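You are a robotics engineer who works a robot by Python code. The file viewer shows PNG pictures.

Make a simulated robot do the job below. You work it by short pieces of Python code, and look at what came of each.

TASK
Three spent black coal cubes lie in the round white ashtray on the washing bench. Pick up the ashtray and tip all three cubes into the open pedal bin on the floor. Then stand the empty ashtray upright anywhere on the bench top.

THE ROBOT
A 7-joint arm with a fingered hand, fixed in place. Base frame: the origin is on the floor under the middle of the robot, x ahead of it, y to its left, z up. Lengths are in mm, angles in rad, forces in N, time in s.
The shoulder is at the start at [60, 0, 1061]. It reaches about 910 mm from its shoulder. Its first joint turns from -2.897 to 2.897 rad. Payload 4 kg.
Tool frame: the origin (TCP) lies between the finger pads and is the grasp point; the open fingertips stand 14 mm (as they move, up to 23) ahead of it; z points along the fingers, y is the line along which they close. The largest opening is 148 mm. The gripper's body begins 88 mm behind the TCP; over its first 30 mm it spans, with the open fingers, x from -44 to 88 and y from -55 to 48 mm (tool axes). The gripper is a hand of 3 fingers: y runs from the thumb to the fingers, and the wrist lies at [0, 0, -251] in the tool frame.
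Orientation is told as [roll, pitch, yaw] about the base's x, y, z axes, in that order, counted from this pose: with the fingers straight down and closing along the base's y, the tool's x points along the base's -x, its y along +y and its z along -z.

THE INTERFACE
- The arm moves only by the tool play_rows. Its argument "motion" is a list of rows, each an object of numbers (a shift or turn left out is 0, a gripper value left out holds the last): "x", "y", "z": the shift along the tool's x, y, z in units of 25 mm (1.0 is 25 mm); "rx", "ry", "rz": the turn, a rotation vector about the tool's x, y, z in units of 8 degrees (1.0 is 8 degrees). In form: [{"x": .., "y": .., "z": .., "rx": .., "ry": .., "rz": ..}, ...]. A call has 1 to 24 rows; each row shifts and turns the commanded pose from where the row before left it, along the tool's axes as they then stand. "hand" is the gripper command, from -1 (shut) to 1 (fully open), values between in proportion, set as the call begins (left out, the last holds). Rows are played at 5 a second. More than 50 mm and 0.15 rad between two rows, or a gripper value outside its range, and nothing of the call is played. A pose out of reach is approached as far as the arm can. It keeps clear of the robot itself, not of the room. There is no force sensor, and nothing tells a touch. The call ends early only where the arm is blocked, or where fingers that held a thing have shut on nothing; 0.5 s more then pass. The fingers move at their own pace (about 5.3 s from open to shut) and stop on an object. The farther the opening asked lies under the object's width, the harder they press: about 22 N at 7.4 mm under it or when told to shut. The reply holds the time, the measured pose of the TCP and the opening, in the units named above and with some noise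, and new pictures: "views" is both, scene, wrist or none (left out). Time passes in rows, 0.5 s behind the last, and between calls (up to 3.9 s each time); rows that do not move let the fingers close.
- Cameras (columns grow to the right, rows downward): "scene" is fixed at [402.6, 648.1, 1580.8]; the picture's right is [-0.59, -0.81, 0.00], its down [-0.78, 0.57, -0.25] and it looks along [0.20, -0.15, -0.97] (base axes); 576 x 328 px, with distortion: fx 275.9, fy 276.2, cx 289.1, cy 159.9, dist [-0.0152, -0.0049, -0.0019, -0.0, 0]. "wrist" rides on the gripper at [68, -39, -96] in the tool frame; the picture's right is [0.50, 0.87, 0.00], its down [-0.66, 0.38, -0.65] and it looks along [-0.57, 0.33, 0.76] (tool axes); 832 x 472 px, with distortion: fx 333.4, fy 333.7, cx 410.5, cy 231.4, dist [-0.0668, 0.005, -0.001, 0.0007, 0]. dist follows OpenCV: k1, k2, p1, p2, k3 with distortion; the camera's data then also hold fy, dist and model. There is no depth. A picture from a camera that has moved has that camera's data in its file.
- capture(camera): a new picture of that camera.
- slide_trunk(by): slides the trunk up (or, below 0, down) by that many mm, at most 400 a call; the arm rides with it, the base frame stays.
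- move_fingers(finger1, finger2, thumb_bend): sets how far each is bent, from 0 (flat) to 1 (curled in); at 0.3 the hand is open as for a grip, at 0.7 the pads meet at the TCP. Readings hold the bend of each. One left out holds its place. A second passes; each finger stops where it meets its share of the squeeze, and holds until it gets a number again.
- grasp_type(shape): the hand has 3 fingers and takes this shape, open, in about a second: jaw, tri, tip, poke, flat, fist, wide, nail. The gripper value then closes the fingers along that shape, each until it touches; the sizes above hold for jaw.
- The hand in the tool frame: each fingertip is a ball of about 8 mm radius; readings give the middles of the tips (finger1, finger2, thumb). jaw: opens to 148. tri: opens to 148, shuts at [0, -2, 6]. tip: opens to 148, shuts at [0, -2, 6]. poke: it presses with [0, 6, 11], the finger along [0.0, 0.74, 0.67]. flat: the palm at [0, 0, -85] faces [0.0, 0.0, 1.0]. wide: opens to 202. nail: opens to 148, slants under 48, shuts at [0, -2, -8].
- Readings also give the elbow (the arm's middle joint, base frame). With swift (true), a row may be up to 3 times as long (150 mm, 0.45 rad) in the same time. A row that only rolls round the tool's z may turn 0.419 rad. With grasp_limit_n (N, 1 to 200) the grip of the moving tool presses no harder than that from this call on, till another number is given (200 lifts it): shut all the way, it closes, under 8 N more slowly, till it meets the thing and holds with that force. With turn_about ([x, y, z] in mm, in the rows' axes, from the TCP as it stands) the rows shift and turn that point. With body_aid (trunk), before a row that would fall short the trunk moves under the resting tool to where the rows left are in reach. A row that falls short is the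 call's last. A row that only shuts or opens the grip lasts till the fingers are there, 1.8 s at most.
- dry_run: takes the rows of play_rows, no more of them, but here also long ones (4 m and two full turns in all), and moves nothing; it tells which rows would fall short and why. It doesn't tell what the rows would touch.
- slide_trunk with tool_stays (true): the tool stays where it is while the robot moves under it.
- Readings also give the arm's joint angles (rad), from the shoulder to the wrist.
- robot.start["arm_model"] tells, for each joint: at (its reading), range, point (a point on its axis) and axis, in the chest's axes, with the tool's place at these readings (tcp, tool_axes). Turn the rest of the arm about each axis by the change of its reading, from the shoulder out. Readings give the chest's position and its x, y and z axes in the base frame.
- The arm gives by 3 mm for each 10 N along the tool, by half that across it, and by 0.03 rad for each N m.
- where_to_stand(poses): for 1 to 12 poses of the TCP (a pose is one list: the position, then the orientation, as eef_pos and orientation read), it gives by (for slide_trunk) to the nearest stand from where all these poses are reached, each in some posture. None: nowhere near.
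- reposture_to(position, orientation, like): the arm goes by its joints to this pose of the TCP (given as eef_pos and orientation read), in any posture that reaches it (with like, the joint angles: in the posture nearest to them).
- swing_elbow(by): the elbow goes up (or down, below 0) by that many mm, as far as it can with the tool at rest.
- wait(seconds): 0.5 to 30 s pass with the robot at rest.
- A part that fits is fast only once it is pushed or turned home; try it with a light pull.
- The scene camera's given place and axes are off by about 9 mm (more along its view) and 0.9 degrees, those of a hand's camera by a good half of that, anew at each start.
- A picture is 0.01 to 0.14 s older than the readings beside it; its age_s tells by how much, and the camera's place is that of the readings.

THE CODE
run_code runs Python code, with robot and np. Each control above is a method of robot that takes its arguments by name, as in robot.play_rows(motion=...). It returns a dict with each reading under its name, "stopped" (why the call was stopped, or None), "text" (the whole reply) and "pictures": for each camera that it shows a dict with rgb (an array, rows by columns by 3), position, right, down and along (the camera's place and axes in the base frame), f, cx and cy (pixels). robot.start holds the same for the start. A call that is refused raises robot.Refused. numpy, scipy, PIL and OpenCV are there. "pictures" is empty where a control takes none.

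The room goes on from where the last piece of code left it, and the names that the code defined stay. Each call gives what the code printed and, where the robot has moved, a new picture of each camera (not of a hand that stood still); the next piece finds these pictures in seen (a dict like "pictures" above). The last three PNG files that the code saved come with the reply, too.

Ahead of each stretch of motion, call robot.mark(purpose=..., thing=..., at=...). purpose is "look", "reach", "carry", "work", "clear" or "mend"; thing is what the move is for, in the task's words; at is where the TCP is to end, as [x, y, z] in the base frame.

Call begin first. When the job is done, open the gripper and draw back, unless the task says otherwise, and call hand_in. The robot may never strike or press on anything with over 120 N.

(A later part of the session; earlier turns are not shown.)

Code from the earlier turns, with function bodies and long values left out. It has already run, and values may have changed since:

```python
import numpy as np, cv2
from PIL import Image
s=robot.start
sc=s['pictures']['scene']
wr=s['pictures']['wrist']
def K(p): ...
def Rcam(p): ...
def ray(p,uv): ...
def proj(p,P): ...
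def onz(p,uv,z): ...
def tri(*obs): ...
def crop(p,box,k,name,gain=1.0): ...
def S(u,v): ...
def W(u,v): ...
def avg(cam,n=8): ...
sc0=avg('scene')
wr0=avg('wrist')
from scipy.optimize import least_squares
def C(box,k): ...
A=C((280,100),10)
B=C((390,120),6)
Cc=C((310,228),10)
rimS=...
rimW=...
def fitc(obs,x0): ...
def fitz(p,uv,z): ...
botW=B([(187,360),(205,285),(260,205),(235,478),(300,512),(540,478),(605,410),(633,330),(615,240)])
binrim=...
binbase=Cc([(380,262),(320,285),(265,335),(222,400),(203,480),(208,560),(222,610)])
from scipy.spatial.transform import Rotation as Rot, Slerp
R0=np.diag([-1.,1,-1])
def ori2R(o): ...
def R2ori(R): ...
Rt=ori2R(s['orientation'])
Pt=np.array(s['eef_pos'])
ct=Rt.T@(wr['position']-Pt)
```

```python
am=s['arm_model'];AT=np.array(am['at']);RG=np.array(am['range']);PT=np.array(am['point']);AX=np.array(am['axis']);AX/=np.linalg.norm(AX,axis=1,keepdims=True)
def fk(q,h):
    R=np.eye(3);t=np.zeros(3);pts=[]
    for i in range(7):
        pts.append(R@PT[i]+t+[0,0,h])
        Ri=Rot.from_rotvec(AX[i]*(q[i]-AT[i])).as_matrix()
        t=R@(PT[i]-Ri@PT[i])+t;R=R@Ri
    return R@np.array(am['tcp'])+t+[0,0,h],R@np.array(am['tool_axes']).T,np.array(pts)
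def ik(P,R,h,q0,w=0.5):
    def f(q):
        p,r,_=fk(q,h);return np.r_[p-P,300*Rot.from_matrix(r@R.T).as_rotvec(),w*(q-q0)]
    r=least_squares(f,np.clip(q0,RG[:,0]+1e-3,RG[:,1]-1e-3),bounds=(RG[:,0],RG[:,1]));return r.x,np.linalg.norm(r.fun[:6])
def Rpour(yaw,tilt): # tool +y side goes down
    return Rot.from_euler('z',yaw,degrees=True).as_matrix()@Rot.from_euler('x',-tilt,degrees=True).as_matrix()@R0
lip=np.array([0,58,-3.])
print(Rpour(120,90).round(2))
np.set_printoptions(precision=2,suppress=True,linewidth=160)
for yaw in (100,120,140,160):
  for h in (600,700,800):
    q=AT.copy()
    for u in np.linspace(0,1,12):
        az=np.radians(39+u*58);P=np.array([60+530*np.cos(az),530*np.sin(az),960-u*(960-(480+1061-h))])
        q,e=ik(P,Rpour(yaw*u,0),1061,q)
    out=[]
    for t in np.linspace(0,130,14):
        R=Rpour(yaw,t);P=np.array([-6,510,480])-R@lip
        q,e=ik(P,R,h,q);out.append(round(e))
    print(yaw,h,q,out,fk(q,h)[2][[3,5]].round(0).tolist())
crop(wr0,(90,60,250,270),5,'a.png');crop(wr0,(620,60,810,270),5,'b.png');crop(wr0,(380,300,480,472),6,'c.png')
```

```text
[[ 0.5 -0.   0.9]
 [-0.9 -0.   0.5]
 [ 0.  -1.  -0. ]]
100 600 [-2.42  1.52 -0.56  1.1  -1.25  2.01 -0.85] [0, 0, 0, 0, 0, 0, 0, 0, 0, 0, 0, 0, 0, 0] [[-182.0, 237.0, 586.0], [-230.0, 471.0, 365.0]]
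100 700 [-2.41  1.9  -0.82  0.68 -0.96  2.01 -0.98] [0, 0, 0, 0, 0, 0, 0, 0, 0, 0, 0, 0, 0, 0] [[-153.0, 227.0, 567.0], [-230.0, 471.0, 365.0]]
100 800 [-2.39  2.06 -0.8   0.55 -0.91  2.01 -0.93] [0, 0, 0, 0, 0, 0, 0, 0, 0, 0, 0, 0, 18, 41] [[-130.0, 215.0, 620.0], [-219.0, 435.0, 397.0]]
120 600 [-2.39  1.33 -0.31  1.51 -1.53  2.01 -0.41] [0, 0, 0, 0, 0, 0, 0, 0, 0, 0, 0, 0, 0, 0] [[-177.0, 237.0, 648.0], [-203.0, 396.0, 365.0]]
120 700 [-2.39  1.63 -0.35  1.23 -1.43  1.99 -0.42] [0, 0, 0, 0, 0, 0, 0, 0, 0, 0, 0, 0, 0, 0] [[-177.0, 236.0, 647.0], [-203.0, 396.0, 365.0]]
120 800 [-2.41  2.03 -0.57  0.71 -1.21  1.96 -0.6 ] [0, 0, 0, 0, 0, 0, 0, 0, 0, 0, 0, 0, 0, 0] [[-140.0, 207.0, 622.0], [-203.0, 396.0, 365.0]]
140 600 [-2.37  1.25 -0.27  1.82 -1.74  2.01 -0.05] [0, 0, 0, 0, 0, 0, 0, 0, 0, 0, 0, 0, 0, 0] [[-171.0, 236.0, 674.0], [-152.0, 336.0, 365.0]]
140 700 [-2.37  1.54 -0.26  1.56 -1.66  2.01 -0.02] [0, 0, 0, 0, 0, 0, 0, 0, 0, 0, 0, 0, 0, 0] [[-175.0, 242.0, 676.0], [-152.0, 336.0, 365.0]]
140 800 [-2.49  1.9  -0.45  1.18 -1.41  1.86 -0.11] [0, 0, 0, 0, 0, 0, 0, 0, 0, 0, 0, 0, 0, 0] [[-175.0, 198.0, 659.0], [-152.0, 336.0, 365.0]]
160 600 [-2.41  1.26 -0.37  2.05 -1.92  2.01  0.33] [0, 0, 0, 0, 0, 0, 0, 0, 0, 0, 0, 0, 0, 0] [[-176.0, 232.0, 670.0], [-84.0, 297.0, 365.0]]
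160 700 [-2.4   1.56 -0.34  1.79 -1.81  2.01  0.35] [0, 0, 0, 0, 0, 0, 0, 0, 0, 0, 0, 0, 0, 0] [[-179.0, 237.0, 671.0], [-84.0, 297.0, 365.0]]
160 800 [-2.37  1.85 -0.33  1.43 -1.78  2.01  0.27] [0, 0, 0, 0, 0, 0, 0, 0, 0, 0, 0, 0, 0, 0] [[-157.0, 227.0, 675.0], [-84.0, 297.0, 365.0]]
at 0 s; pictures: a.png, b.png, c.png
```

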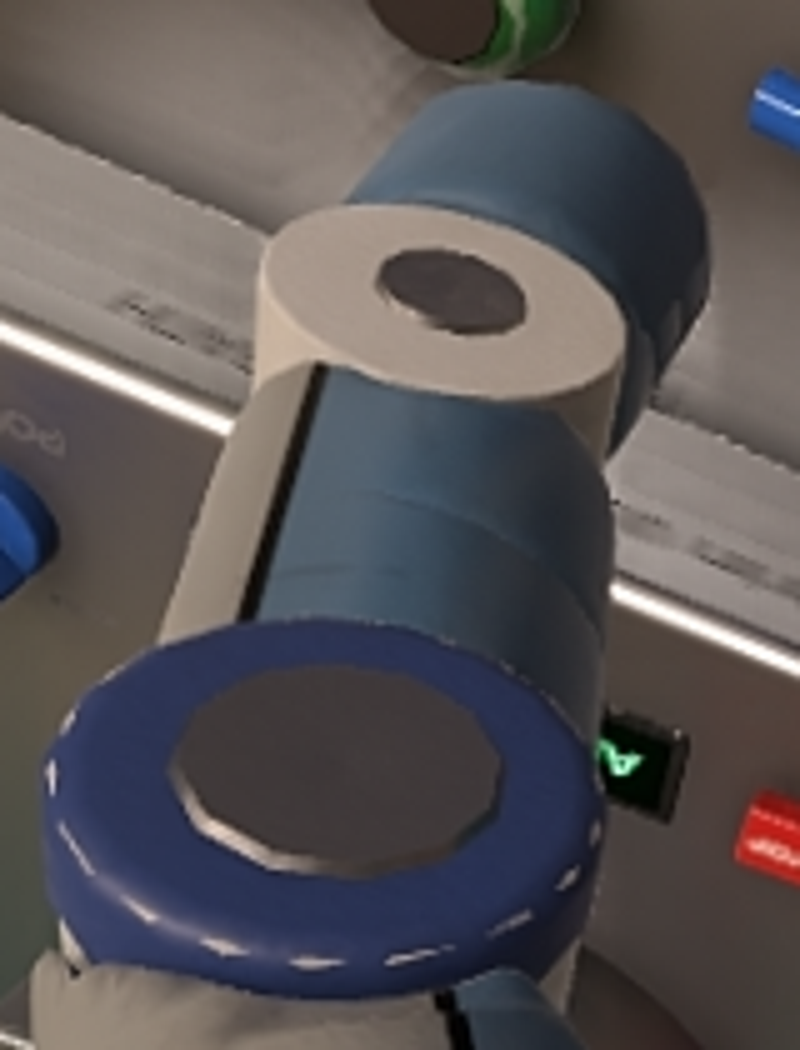

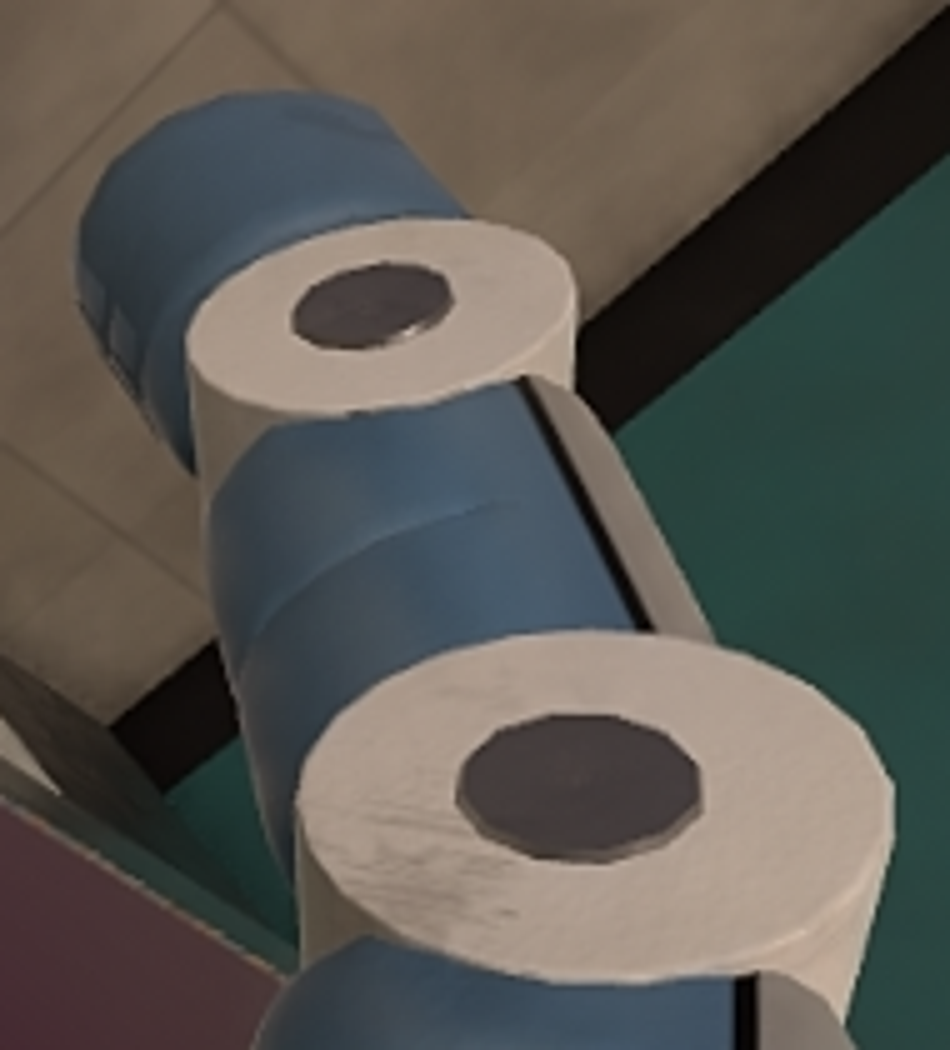

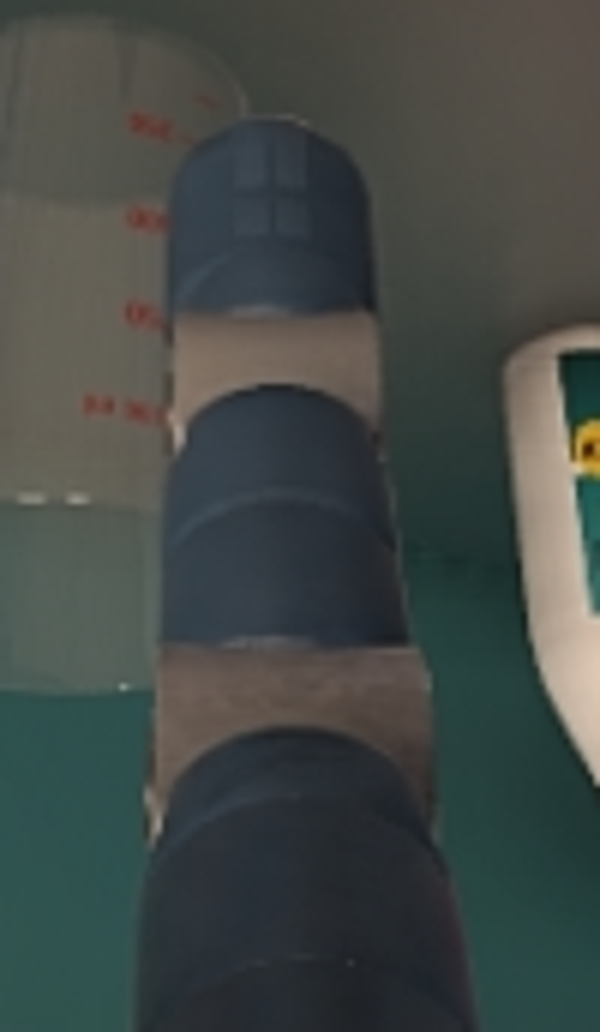

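```python
def corr(p,x):
    q=dict(p);R=Rcam(p);U,_,Vt=np.linalg.svd(R);R=U@Vt
    q['position']=p['position']+R@x[:3];R2=R@Rot.from_rotvec(np.radians(x[3:6])).as_matrix()
    q['right'],q['down'],q['along']=R2.T;return q
Ca=C((90,60),5);Cb=C((620,60),5);Cf=C((380,300),6);Cs=C((380,0),7)
wt=dict(wr0);wt['position']=np.array([68.,-39.2,-96.]);Rw=R0.T@Rcam(wr0);wt['right'],wt['down'],wt['along']=Rw.T
P0=wr0['position']-R0@wt['position'];print(P0)
tips=np.array([[71.2,41.1,6],[-71.2,41.1,6],[0,-82.2,6]])
pairs=[(S(1139,178),W(567,486)),(S(1174,154),W(497,460)),(S(1311,60),W(155,337)),(S(1136,238),W(657,451)),(S(1366,80),W(77,207))]
pairs+=[(A(a),B(b)) for a,b in [((880,292),(290,405)),((748,345),(427,522)),((875,435),(500,355)),((365,312),(535,838)),((520,497),(722,655)),((228,708),(1030,815)),((85,515),(840,995))]]
def dray(p,uv,X): return np.linalg.norm(np.cross(X-p['position'],ray(p,uv)),axis=-1)
def handres(x):
    w=corr(wt,x[:6]);c=corr(sc0,x[6:12]);rt,r1,z1,w1,r2,z2,w2=x[12:19];o=[]
    o+=list((dray(w,Ca([(530,80),(620,112),(685,180),(712,262)]),tips[2])-rt)/.6)
    o+=list((dray(w,Cb([(280,90),(180,112),(105,180),(76,262)]),tips[0])-rt)/.6)
    o+=list((dray(w,Cf([(270,118),(190,155),(350,155),(168,210),(373,210)]),tips[1])-rt)/.6)
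    e1=np.array([.866,.5,0]);n1=np.array([.5,-.866,0]);ez=np.array([0,0,1.])
    o+=list((proj(w,[w1,-r1,z1])-Ca((452,292)))/1.5)+list((proj(w,e1*r1+n1*w1+ez*z1)-Cb((372,305)))/1.5)
    o+=list((proj(w,[w2+1,-r2,z2])-Ca((338,765)))/4)+list((proj(w,e1*r2+n1*w2+ez*z2)-Cb((580,785)))/2)
    n2=np.array([.5,.866,0])
    for uv,dd in [((272,190),180),((278,320),165),((293,680),145),((305,1000),125)]:
        o.append((w['position']+ray(w,Cf(uv))*dd)@n2/.5)
    for X,uv in [(tips[0],(738,1003)),(tips[1],(355,597)),(e1*r1-n1*w1+ez*z1,(768,965)),(e1*r2-n1*w2+ez*z2,(845,868))]:
        o+=list((proj(c,P0+R0@X)-Cs(uv))/.8)
    o+=[(rt-8.7)/.6,(w1-9.5)/1,(w2-10.5)/1]
    o+=list(x[:3]/[3.5,3.5,5])+list(x[3:6]/.4)+list(x[6:9]/[6,6,9])+list(x[9:12]/.7)
    return o
def res(x):
    o=handres(x);w=corr(wr0,x[:6]);c=corr(sc0,x[6:12])
    for a,b in pairs:
        n=np.cross(ray(c,a),ray(w,b));o.append(n@(c['position']-w['position'])/np.linalg.norm(n)/2.5)
    return o
r=least_squares(res,np.r_[np.zeros(12),8.7,78,-13,9.5,66,-45,10.5]);X=r.x;print(X,np.std(r.fun));print(np.sqrt(np.diag(np.linalg.inv(r.jac.T@r.jac))))
w=corr(wr0,X[:6]);c=corr(sc0,X[6:12])
print(fitc([(c,rimS),(w,rimW)],[483,348,890,55]))
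for a,b in pairs: print(tri((c,a),(w,b))[0])
for z in (840,850,860,870):
    print(z,onz(c,[S(695,786),S(1000,555),S(1300,338)],z)[:,0],onz(w,[W(490,0),W(740,147),B((700,185)),B((1070,412))],z)[:,0],fitz(w,botW,z))
print('base',fitz(c,binbase,0))
for z in (250,300,350): print('bin',z,fitz(c,binrim,z))
```

```text
[ 403.6  235.9 1117.6]
[ -6.15  -1.07   4.51  -0.03  -0.43  -0.14  -6.57  -2.1   11.28   0.75   0.01  -0.43   8.93  77.49 -15.53   8.83  65.58 -47.52  10.06] 0.6209809362294207
[0.55 0.72 0.64 0.24 0.22 0.12 4.09 3.3  5.07 0.28 0.38 0.33 0.3  0.7  1.33 0.83 0.65 1.05 0.87]
(array([498.65, 344.89, 883.99,  60.38]), np.float64(0.45299195895795946))
[635.38 191.97 934.5 ]
[634.98 151.94 936.13]
[636.97 -18.51 940.18]
[593.08 228.43 926.04]
[597.08 -66.94 919.64]
[508.58 322.59 887.79]
[517.45 360.84 888.71]
[478.7  349.89 889.2 ]
[582.87 436.9  885.1 ]
[517.63 435.82 887.24]
[517.72 530.13 887.06]
[580.77 530.18 892.91]
840 [440.34 446.03 443.23] [446.51 449.97 447.52 448.03] (array([509.64, 356.14,  47.7 ]), np.float64(0.7858375622455991))
850 [439.93 445.54 442.78] [443.65 447.01 444.63 445.12] (array([505.07, 351.71,  46.41]), np.float64(0.764569273914964))
860 [439.52 445.05 442.33] [440.78 444.04 441.73 442.21] (array([500.49, 347.28,  45.12]), np.float64(0.7433009855843177))
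870 [439.11 444.56 441.88] [437.91 441.08 438.84 439.3 ] (array([495.91, 342.85,  43.83]), np.float64(0.7220326972536729))
base (array([ 20.76, 499.11, 131.08]), np.float64(0.46549524430238187))
bin 250 (array([  0.41, 489.15, 131.52]), np.float64(1.0923228150321909))
bin 300 (array([ 15.94, 495.27, 126.54]), np.float64(1.0509593278655573))
bin 350 (array([ 31.46, 501.38, 121.56]), np.float64(1.0095958406989702))
at 0 s; pictures: none, as the robot has not moved
```

```python
cmdP=np.array([404.,235.7,1117.7]);cmdR=R0.copy()
def mkrows(poses,P=None,R=None):
    P=cmdP if P is None else P;R=cmdR if R is None else R;rows=[]
    for p,r in poses:
        d=R.T@(np.array(p)-P)/25;v=np.degrees(Rot.from_matrix(R.T@r).as_rotvec())/8
        rows.append(dict(zip(['x','y','z','rx','ry','rz'],[float(a) for a in np.r_[d,v]])));P=np.array(p);R=r
    return rows
def show(o):
    print({k:o[k] for k in o if k not in('text','pictures','chest axes')})
def play(poses,**kw):
    global cmdP,cmdR,last
    o=robot.play_rows(motion=mkrows(poses),**kw);cmdP=np.array(poses[-1][0],float);cmdR=poses[-1][1];last=o
    print(o['text']);print('cmd',cmdP,R2ori(cmdR));return o
def bez(pts,u):
    pts=np.array(pts,float)
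    while len(pts)>1: pts=pts[:-1]*(1-u)+pts[1:]*u
    return pts[0]
def ease(n): u=np.arange(1,n+1)/n;return u*u*(3-2*u)
robot.mark(purpose='reach',thing='ashtray',at=[498,345,878])
o=play([(bez([cmdP,[460,300,1090],[497,345,1020],[497,345,945]],u),R0) for u in ease(12)])
wr1=avg('wrist');sc1=avg('scene')
crop(wr1,(0,0,832,472),2,'a.png')
```

```text
time_s: 2.9
eef_pos: [497.3, 342.8, 944.5]
orientation: [-0.001, -0.001, 0.0]
gripper_width: 147.9
shape: jaw
bend: [0.3, 0.3, 0.3]
fingertips: [[71.0, 40.4, 5.9], [-71.2, 40.8, 6.3], [0.2, -82.6, 5.8]]
joint angles: [-0.634, 0.707, 0.052, 1.285, -0.038, 1.152, -0.881]
elbow: [256.9, 146.8, 1292.1]
joints allow a turn about the tool's z of: [4.363, -2.443]
trunk travel left (down, up): [-496.0, 94.0]
chest position: [-0.4, 0.5, 1060.8]
chest axes: [[1.0, 0.0, 0.0], [0.0, 1.0, -0.0001], [0.0, 0.0001, 1.0]]
cmd [497. 345. 945.] [0. 0. 0.]
at 3 s; pictures: scene, wrist, a.png
```

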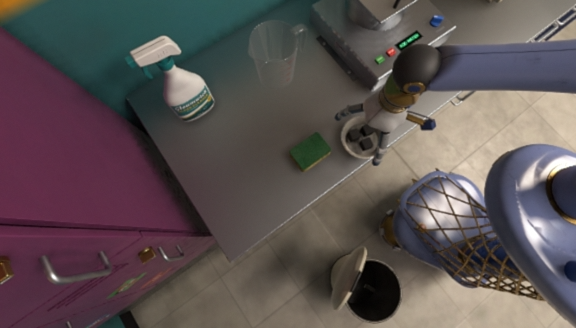

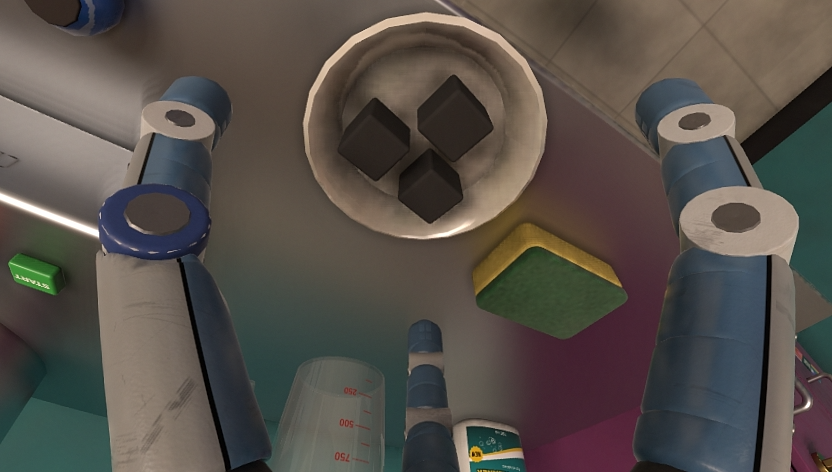

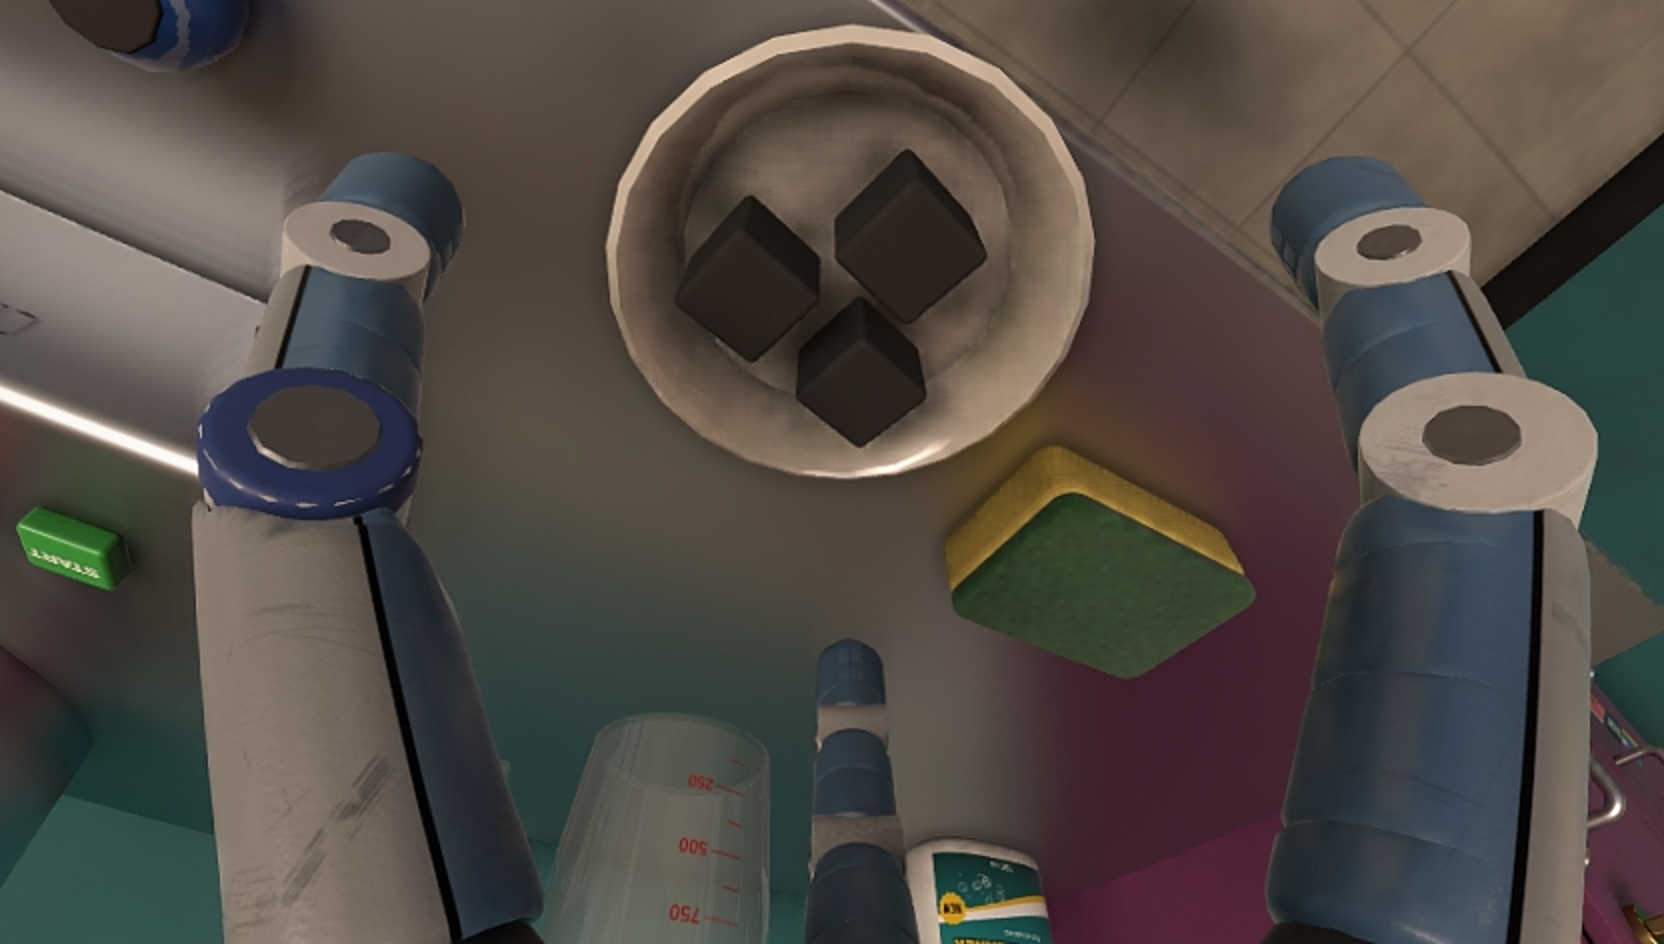

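```python
W2=C((0,0),2)
rimW1=W2([(606,250),(617,188),(648,125),(700,73),(770,38),(853,23),(935,36),(1005,70),(1055,122),(1084,183),(1095,243),(1089,303),(1066,357),(1030,405),(980,443),(918,468),(850,478),(780,470),(718,446),(668,408),(632,360),(611,307)])
botW1=W2([(682,240),(695,175),(735,125),(800,97),(855,92),(930,108),(985,155),(1010,215),(1008,290),(985,345),(945,383),(775,390)])
pw=[(B((287,481)),W2((752,363))),(B((420,596)),W2((860,447))),(B((594,355)),W2((987,257))),(B((515,523)),W2((926,397))),(B((288,263)),W2((751,195))),(B((496,213)),W2((908,148))),(B((722,657)),W2((1070,489))),(B((1021,828)),W2((1256,595))),(B((835,984)),W2((1130,678))),(B((700,594)),W2((1056,446))),(W(567,486),W2((66,556))),(B((530,765)),W2((945,548)))]
print(wr1['position']-R0@wt['position'])
def res2(x):
    o=res(x[:19]);w0=corr(wr0,x[:6]);w1=corr(wr1,x[:6]);c=corr(sc0,x[6:12])
    for a,b in pw:
        n=np.cross(ray(w0,a),ray(w1,b));o.append(n@(w0['position']-w1['position'])/np.linalg.norm(n)/1.)
    for p,uv,sg in [(c,rimS,2.5),(w0,rimW,1),(w1,rimW1,.8)]:
        o+=list((np.linalg.norm(onz(p,uv,x[21])[:,:2]-x[19:21],axis=1)-x[22])/sg)
    return o
r=least_squares(res2,np.r_[X[:19],498,345,885,60]);X=r.x;print(X,np.std(r.fun))
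w0=corr(wr0,X[:6]);w1=corr(wr1,X[:6]);c=corr(sc0,X[6:12])
for a,b in pw: print(*tri((w0,a),(w1,b)))
print('rim',fitc([(w0,rimW),(w1,rimW1)],[498,345,885,60]));print('bot',fitc([(w0,botW),(w1,botW1)],[498,345,865,45]))
for z in (855,860,865): print(z,fitz(w1,botW1,z))
crop(sc1,(310,70,450,180),9,'a.png',1.3)
print(proj(c,np.array([497.2,344,944.7])+tips@R0.T))
```

```text
[497.1 342.6 945.1]
[ -5.18  -1.03   4.53  -0.01  -0.84  -0.23  -6.97  -1.17  15.14   1.03   0.24  -0.29   8.96  77.35 -15.66   8.94  65.55 -47.6   10.19 498.9  342.35 885.09
  60.02] 0.5329383556935701
[522.3  327.75 892.91] [np.float64(0.20872342471245425), np.float64(0.2087234247126456)]
[532.03 365.84 893.38] [np.float64(0.15483000578236752), np.float64(0.154830005782073)]
[471.44 363.41 888.67] [np.float64(0.07620953337137566), np.float64(0.07620953337158894)]
[509.11 372.49 891.75] [np.float64(0.4436780936317387), np.float64(0.44367809363159794)]
[493.18 310.75 868.21] [np.float64(0.12487608311356418), np.float64(0.1248760831134816)]
[464.05 338.34 869.32] [np.float64(0.1737423516946671), np.float64(0.17374235169479063)]
[521.99 440.3  879.06] [np.float64(0.25831004600357693), np.float64(0.2583100460036118)]
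[519.39 523.21 892.11] [np.float64(0.10657315645213637), np.float64(0.10657315645201208)]
[579.89 523.01 893.  ] [np.float64(0.407915777084963), np.float64(0.40791577708485)]
[515.66 431.46 869.4 ] [np.float64(0.09539856830215536), np.float64(0.09539856830217486)]
[631.16 190.28 939.74] [np.float64(0.0744360119050134), np.float64(0.07443601190469619)]
[582.68 437.98 858.67] [np.float64(0.01295889765717093), np.float64(0.012958897657230678)]
rim (array([498.73, 342.24, 885.48,  59.91]), np.float64(0.3253880059125747))
bot (array([497.72, 341.61, 870.05,  44.05]), np.float64(1.0852859653120477))
855 (array([504.44, 345.7 ,  48.65]), np.float64(0.9464595467862161))
860 (array([502.49, 344.44,  47.31]), np.float64(0.9204581725120893))
865 (array([500.55, 343.19,  45.98]), np.float64(0.894456798237954))
[[375.03 162.2 ]
 [337.53 116.98]
 [393.98 111.75]]
at 3 s; pictures: a.png
```

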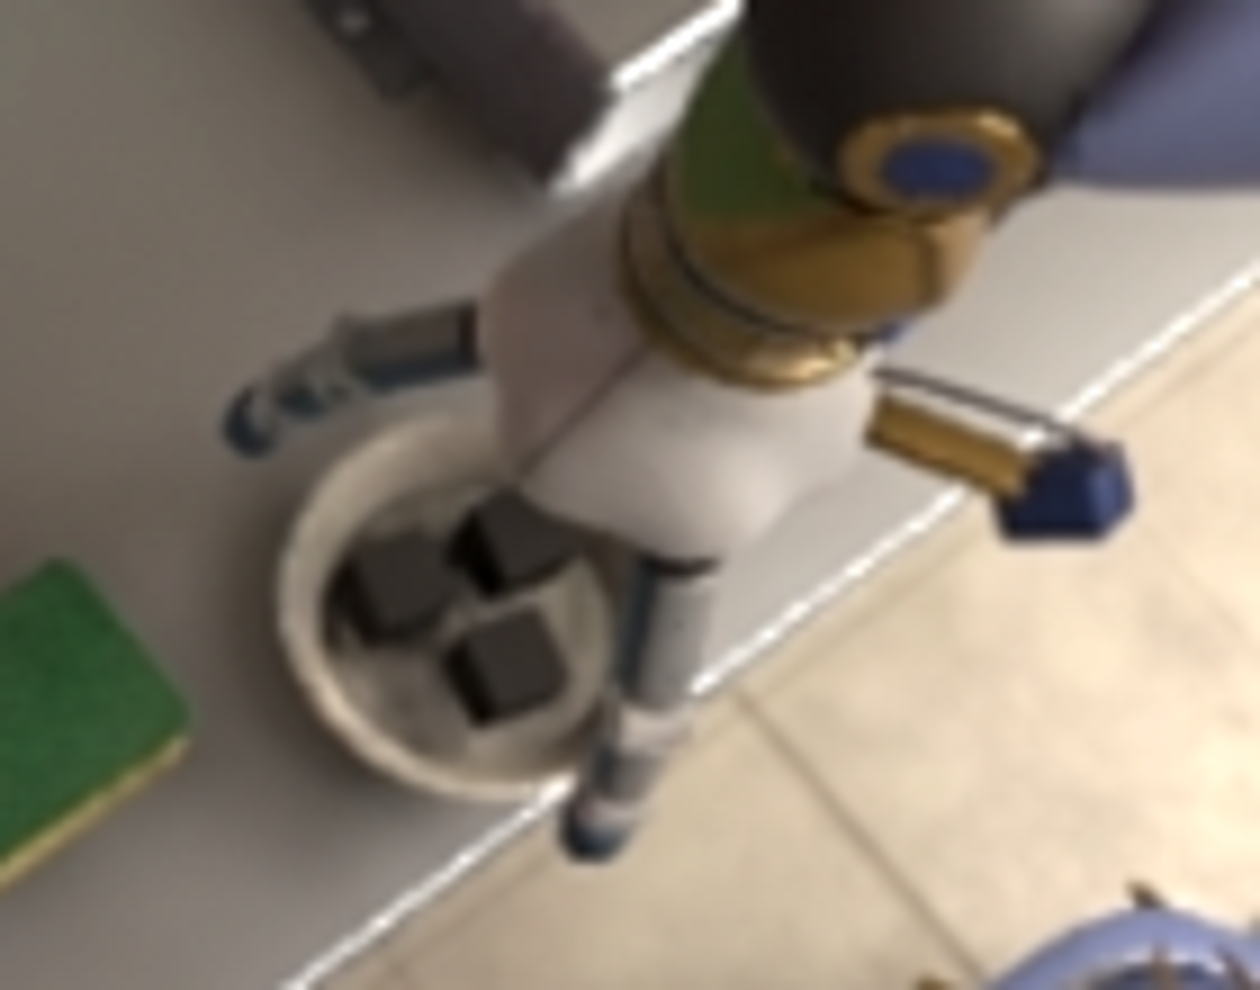

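```python
G=np.array([498.6,344.5,884.])
robot.mark(purpose='reach',thing='ashtray',at=G.tolist())
o=play([(bez([cmdP,[*G[:2],915],G],u),R0) for u in ease(6)],views='wrist')
Image.fromarray(o['pictures']['wrist']['rgb']).save('b.png')
o=play([(G,R0)]*3,hand=-1)
wr2=avg('wrist',4);sc2=avg('scene',4)
crop(wr2,(0,0,832,472),2,'a.png');crop(sc2,(310,70,450,180),9,'c.png',1.3)
```

```text
time_s: 4.6
eef_pos: [498.7, 343.5, 883.2]
orientation: [-0.001, -0.001, 0.0]
gripper_width: 147.9
shape: jaw
bend: [0.3, 0.3, 0.3]
fingertips: [[71.0, 40.4, 5.9], [-71.2, 40.8, 6.3], [0.2, -82.6, 5.8]]
joint angles: [-0.628, 0.784, 0.056, 1.34, -0.045, 1.019, -0.878]
elbow: [274.8, 158.9, 1271.8]
joints allow a turn about the tool's z of: [4.363, -2.618]
trunk travel left (down, up): [-496.0, 94.0]
chest position: [-0.4, 0.6, 1060.8]
chest axes: [[1.0, 0.0, 0.0], [0.0, 1.0, -0.0001], [0.0, 0.0001, 1.0]]
cmd [498.6 344.5 884. ] [0. 0. 0.]
time_s: 7.8
eef_pos: [499.2, 344.0, 883.6]
orientation: [-0.001, -0.001, 0.0]
gripper_width: 107.6
shape: jaw
bend: [0.41, 0.42, 0.41]
fingertips: [[53.1, 31.2, 5.6], [-51.8, 30.0, 6.6], [-0.3, -62.6, 6.0]]
joint angles: [-0.63, 0.784, 0.056, 1.339, -0.047, 1.019, -0.878]
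elbow: [274.8, 158.9, 1271.8]
joints allow a turn about the tool's z of: [4.363, -2.618]
trunk travel left (down, up): [-496.0, 94.0]
chest position: [-0.2, 0.7, 1060.8]
chest axes: [[1.0, 0.0, -0.0002], [0.0, 1.0, -0.0003], [0.0002, 0.0003, 1.0]]
cmd [498.6 344.5 884. ] [0. 0. 0.]
at 8 s; pictures: scene, wrist, b.png, a.png, c.png
```

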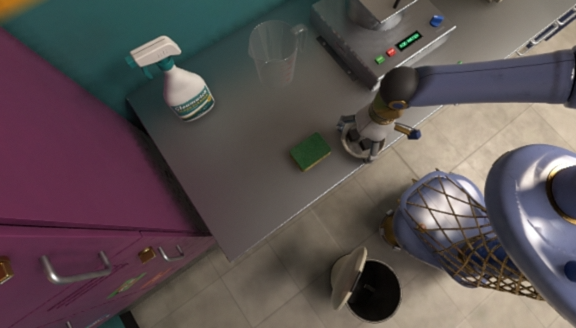

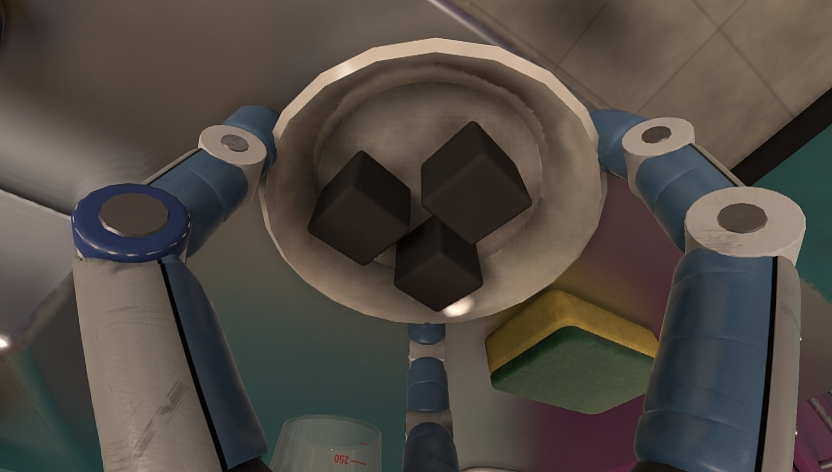

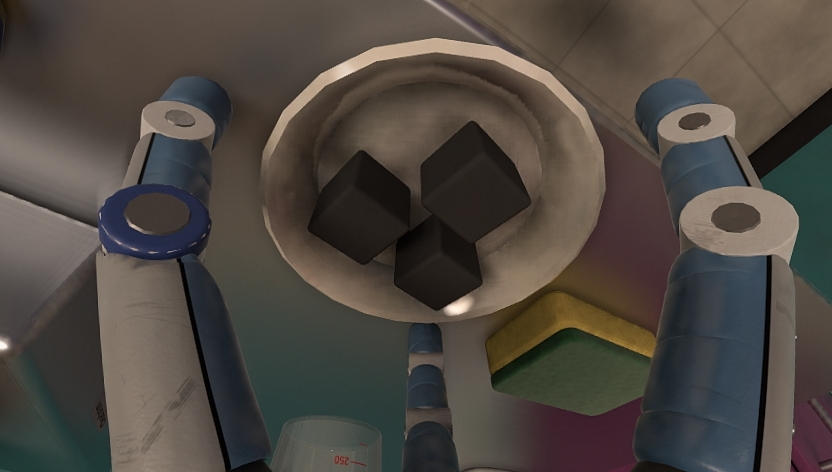

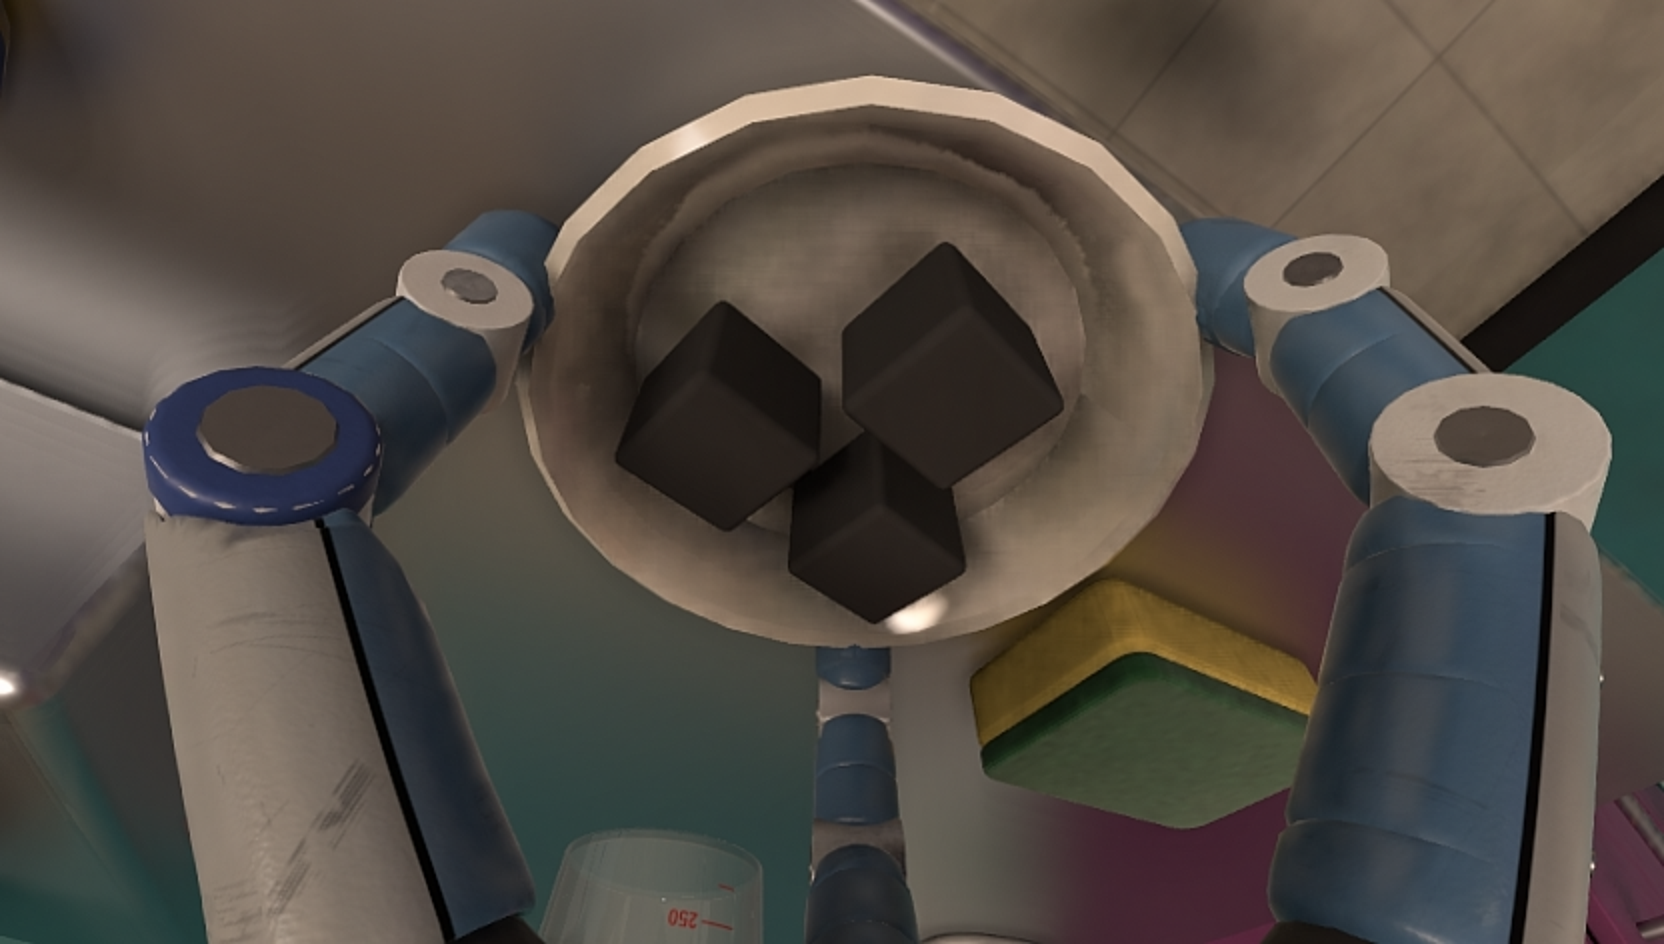

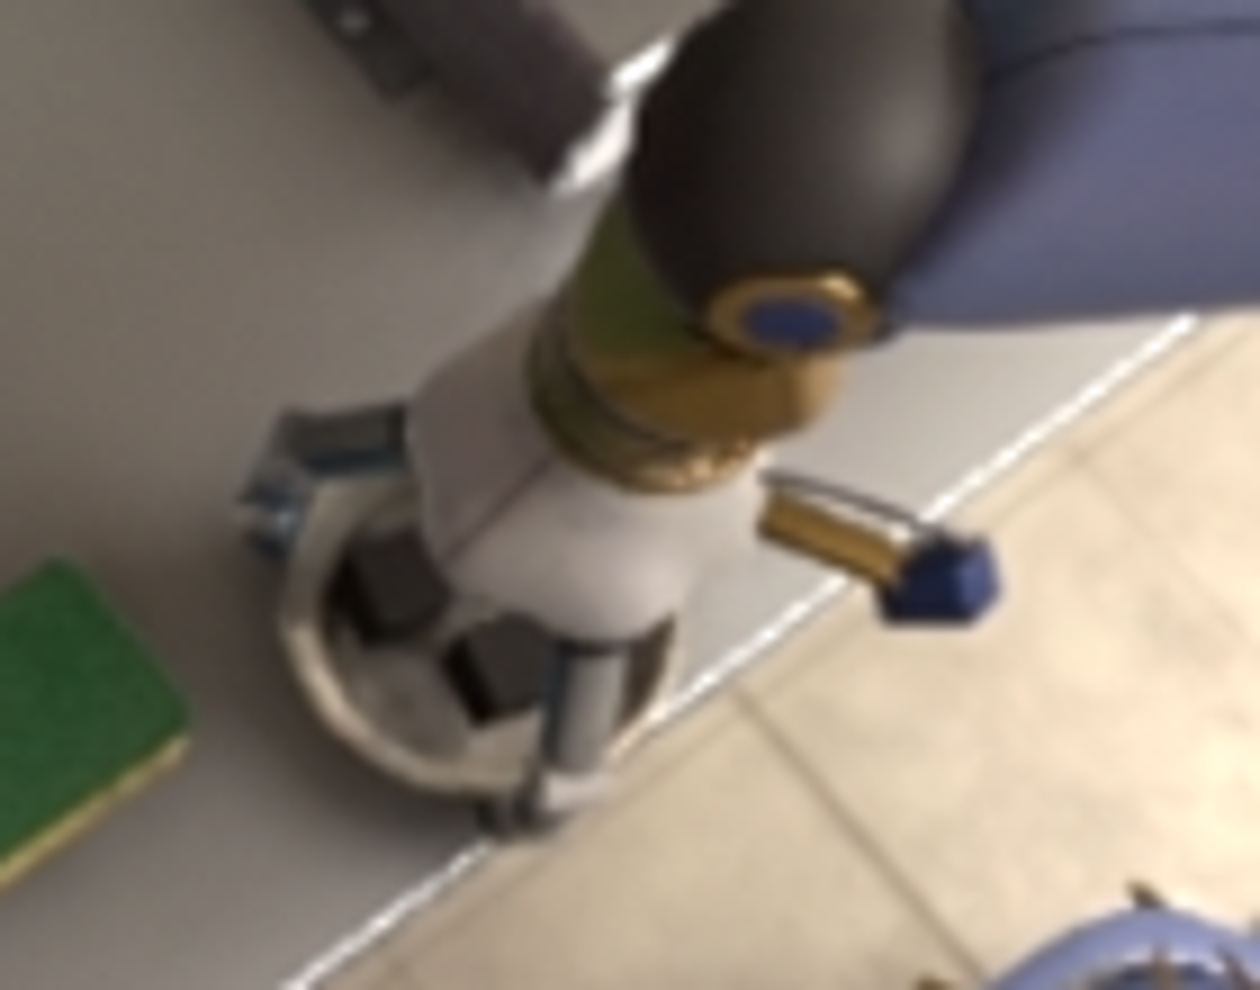

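```python
print('base',fitz(c,binbase,0))
for z in (280,300,320,340): print('bin',z,fitz(c,binrim,z))
for z in (540,570,600): print('lid top',onz(c,Cc((490,550)),z))
print('lid sides',onz(c,Cc([(540,185),(265,820)]),445))
robot.mark(purpose='carry',thing='ashtray',at=[10,490,930])
o=play([(bez([G,G+[0,0,35],G+[-12,8,50]],u),R0) for u in ease(5)])
```

```text
base (array([ 24.65, 492.6 , 130.71]), np.float64(0.46466013956824764))
bin 280 (array([ 13.29, 487.79, 128.14]), np.float64(1.0014414591547731))
bin 300 (array([ 19.46, 490.33, 126.15]), np.float64(0.9858721830517267))
bin 320 (array([ 25.64, 492.86, 124.16]), np.float64(0.9703029069486911))
bin 340 (array([ 31.82, 495.4 , 122.16]), np.float64(0.9547336308456732))
lid top [140.03 543.1  540.  ]
lid top [147.94 546.25 570.  ]
lid top [155.85 549.4  600.  ]
lid sides [[205.98 432.93 445.  ]
 [ 92.05 659.64 445.  ]]
time_s: 10.0
eef_pos: [487.9, 352.2, 933.1]
orientation: [-0.001, -0.001, 0.0]
gripper_width: 107.7
shape: jaw
bend: [0.41, 0.42, 0.41]
fingertips: [[53.1, 31.2, 5.6], [-51.8, 30.0, 6.6], [-0.3, -62.6, 6.0]]
joint angles: [-0.649, 0.709, 0.065, 1.314, -0.047, 1.121, -0.85]
elbow: [253.5, 152.0, 1293.1]
joints allow a turn about the tool's z of: [4.363, -2.618]
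trunk travel left (down, up): [-496.0, 94.0]
chest position: [-0.2, 0.7, 1060.8]
chest axes: [[1.0, 0.0, -0.0002], [0.0, 1.0, -0.0003], [0.0002, 0.0003, 1.0]]
cmd [486.6 352.5 934. ] [0. 0. 0.]
at 10 s; pictures: scene, wrist
```

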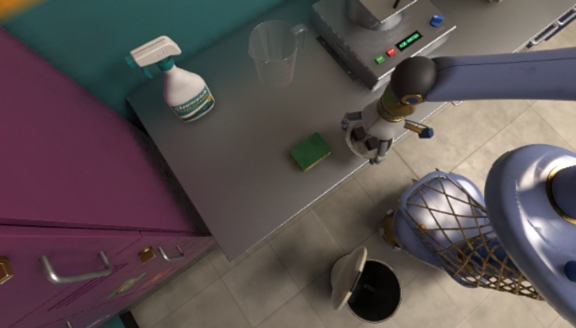

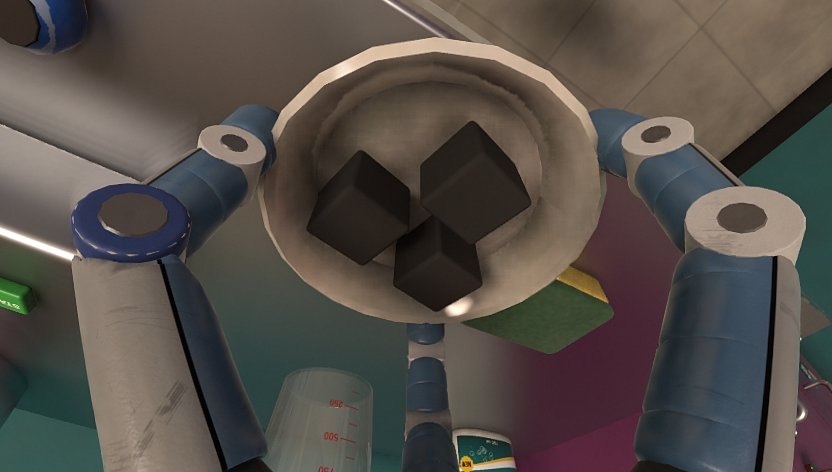

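```python
BC=np.array([22.,492.])
def pourpose(yaw,t,z=465,off=0):
    hdir=np.array([np.sin(np.radians(yaw)),-np.cos(np.radians(yaw))])
    return np.r_[BC+off*hdir,z],Rpour(yaw,t)
L1=np.linalg.norm(PT[3]-PT[1]);L2=np.linalg.norm(PT[5]-PT[3]);print(L1,L2)
def swivel(P,R,h,phi):
    Wp=P-251*R[:,2];Sh=np.array([60,0,h]);d=Wp-Sh;D=np.linalg.norm(d);d/=D
    a=(L1**2-L2**2+D**2)/(2*D);rr=np.sqrt(max(L1**2-a*a,0));u=np.array([0,0,1])-d[2]*d;u/=np.linalg.norm(u);v=np.cross(u,d)
    E=Sh+a*d+rr*(np.cos(phi)*u+np.sin(phi)*v);f=(Wp-E)/L2
    return np.arccos(np.clip(f@R[:,2],-1,1)),D,E
for yaw in (105,115,125,135):
    for h in (570,660,760):
        P,R=pourpose(yaw,120)
        print(yaw,h,'D',round(swivel(P,R,h,0)[1]),'q6',np.array([swivel(P,R,h,np.radians(f))[0] for f in (0,15,30,45)]))
for yaw in (110,120,130):
    ps=[np.r_[P,R2ori(R)].tolist() for P,R in [pourpose(yaw,t) for t in (0,45,90,110,125)]]
    print(yaw,robot.where_to_stand(poses=ps)['text'])
carry=[(bez([cmdP,[360,440,950],[180,490,930],[0,478,900]],u),Rpour(118*u,0)) for u in ease(24)]
print(robot.dry_run(motion=mkrows(carry))['text'])
```

```text
338.554766618342 325.4290706129371
105 570 D 552 q6 [2.14 2.   1.85 1.72]
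105 660 D 595 q6 [2.14 2.03 1.91 1.81]
105 760 D 654 q6 [2.12 2.08 2.03 1.99]
115 570 D 518 q6 [2.08 1.92 1.75 1.6 ]
115 660 D 564 q6 [2.09 1.95 1.81 1.68]
115 760 D 626 q6 [2.07 1.98 1.9  1.82]
125 570 D 484 q6 [2.05 1.86 1.68 1.51]
125 660 D 533 q6 [2.05 1.89 1.74 1.58]
125 760 D 599 q6 [2.04 1.92 1.81 1.7 ]
135 570 D 452 q6 [2.03 1.85 1.65 1.46]
135 660 D 504 q6 [2.05 1.88 1.7  1.53]
135 760 D 573 q6 [2.03 1.9  1.76 1.63]
110 by: None
120 by: None
130 by: None
every row is in reach
fingertips at the last pose, as now bent (base frame): [[-2.0, 416.0, 893.0], [-51.0, 510.0, 893.0], [56.0, 507.0, 894.0]]
at 10 s; pictures: scene, wrist
```

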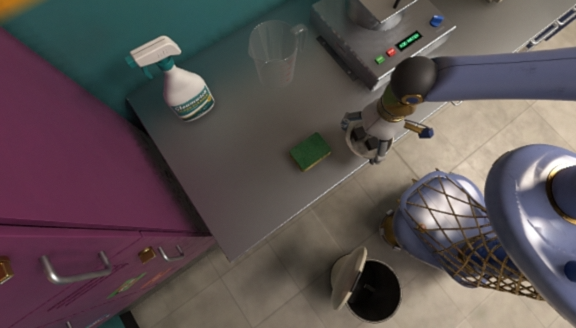

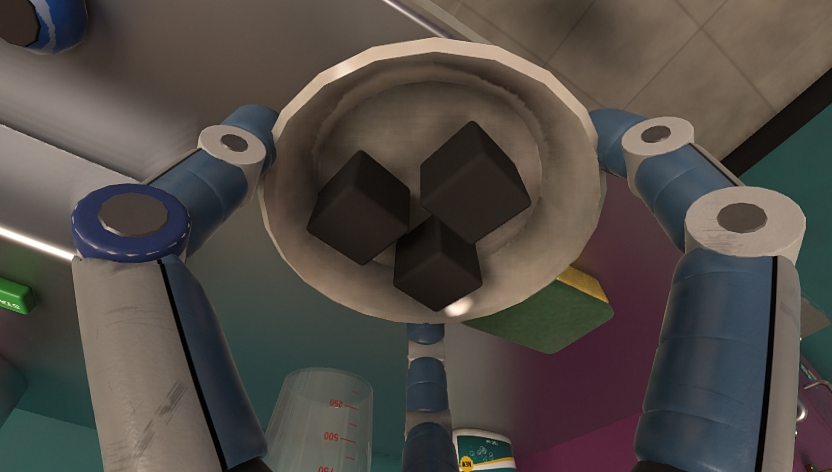

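```python
import time
def wts(pl): return robot.where_to_stand(poses=[np.r_[P,R2ori(R)].tolist() for P,R in pl])['by']
t0=time.time()
for yaw in (100,120,140):
    for z in (465,520):
        print(yaw,z,[wts([pourpose(yaw,t,z)]) for t in (0,45,90,110,125)],round(time.time()-t0))
```

```text
100 465 [-200.0, -300.0, None, None, None] 1
100 520 [-100.0, -200.0, None, None, None] 2
120 465 [-200.0, -200.0, None, None, None] 3
120 520 [-100.0, -100.0, -300.0, None, None] 4
140 465 [-200.0, -100.0, -200.0, None, None] 5
140 520 [-100.0, 0.0, -200.0, None, None] 6
at 10 s; pictures: scene, wrist
```

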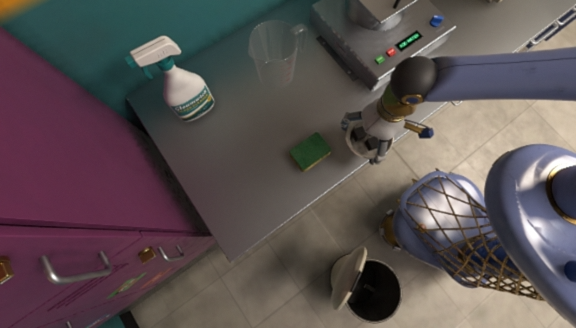

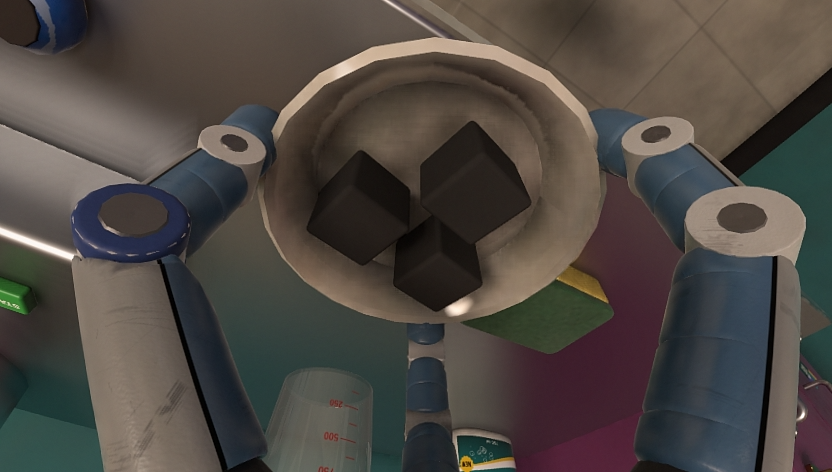

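```python
def testpour(yaw,dz,z=465):
    pl=[(bez([cmdP,[360,440,950],[180,490,930],[*BC,z+dz]],u),Rpour(yaw*u,0)) for u in np.linspace(0,1,7)[1:]]
    pl+=[pourpose(yaw,t,z+dz) for t in range(10,131,10)]
    t=robot.dry_run(motion=mkrows(pl))['text'];print(yaw,dz,z,t.split('fingertips')[0])
for yaw in (120,140):
    for dz in (300,400,490): testpour(yaw,dz)
```

```text
120 300 465 would fall short: row 16, 17, 18, 19 (row 16: the arm would meet the robot's body; short by 0.0 mm and 0.14 rad; the last pose is in reach with the trunk moved by -350.0 mm; with body_aid the robot looks for a place from which the rows are in reach)

120 400 465 would fall short: row 16, 17, 18, 19 (row 16: the arm would meet the robot's body; short by 1.0 mm and 0.122 rad; the last pose is in reach with the trunk moved by -250.0 mm; with body_aid the robot looks for a place from which the rows are in reach)

120 490 465 would fall short: row 16, 17, 18, 19 (row 16: the arm would meet the robot's body; short by 0.0 mm and 0.122 rad; the last pose is in reach with the trunk moved by -150.0 mm; with body_aid the robot looks for a place from which the rows are in reach)

140 300 465 would fall short: row 16, 17, 18, 19 (row 16: the arm would meet the robot's body; short by 0.0 mm and 0.07 rad; the last pose is in reach with the trunk moved by -300.0 mm; with body_aid the robot looks for a place from which the rows are in reach)

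140 400 465 would fall short: row 17, 18, 19 (row 17: the arm would meet the robot's body; short by 1.0 mm and 0.227 rad; the last pose is in reach with the trunk moved by -200.0 mm; with body_aid the robot looks for a place from which the rows are in reach)

140 490 465 would fall short: row 17, 18, 19 (row 17: the arm would meet the robot's body; short by 0.0 mm and 0.157 rad; the last pose is in reach with the trunk moved by -100.0 mm; with body_aid the robot looks for a place from which the rows are in reach)
at 10 s; pictures: scene, wrist
```

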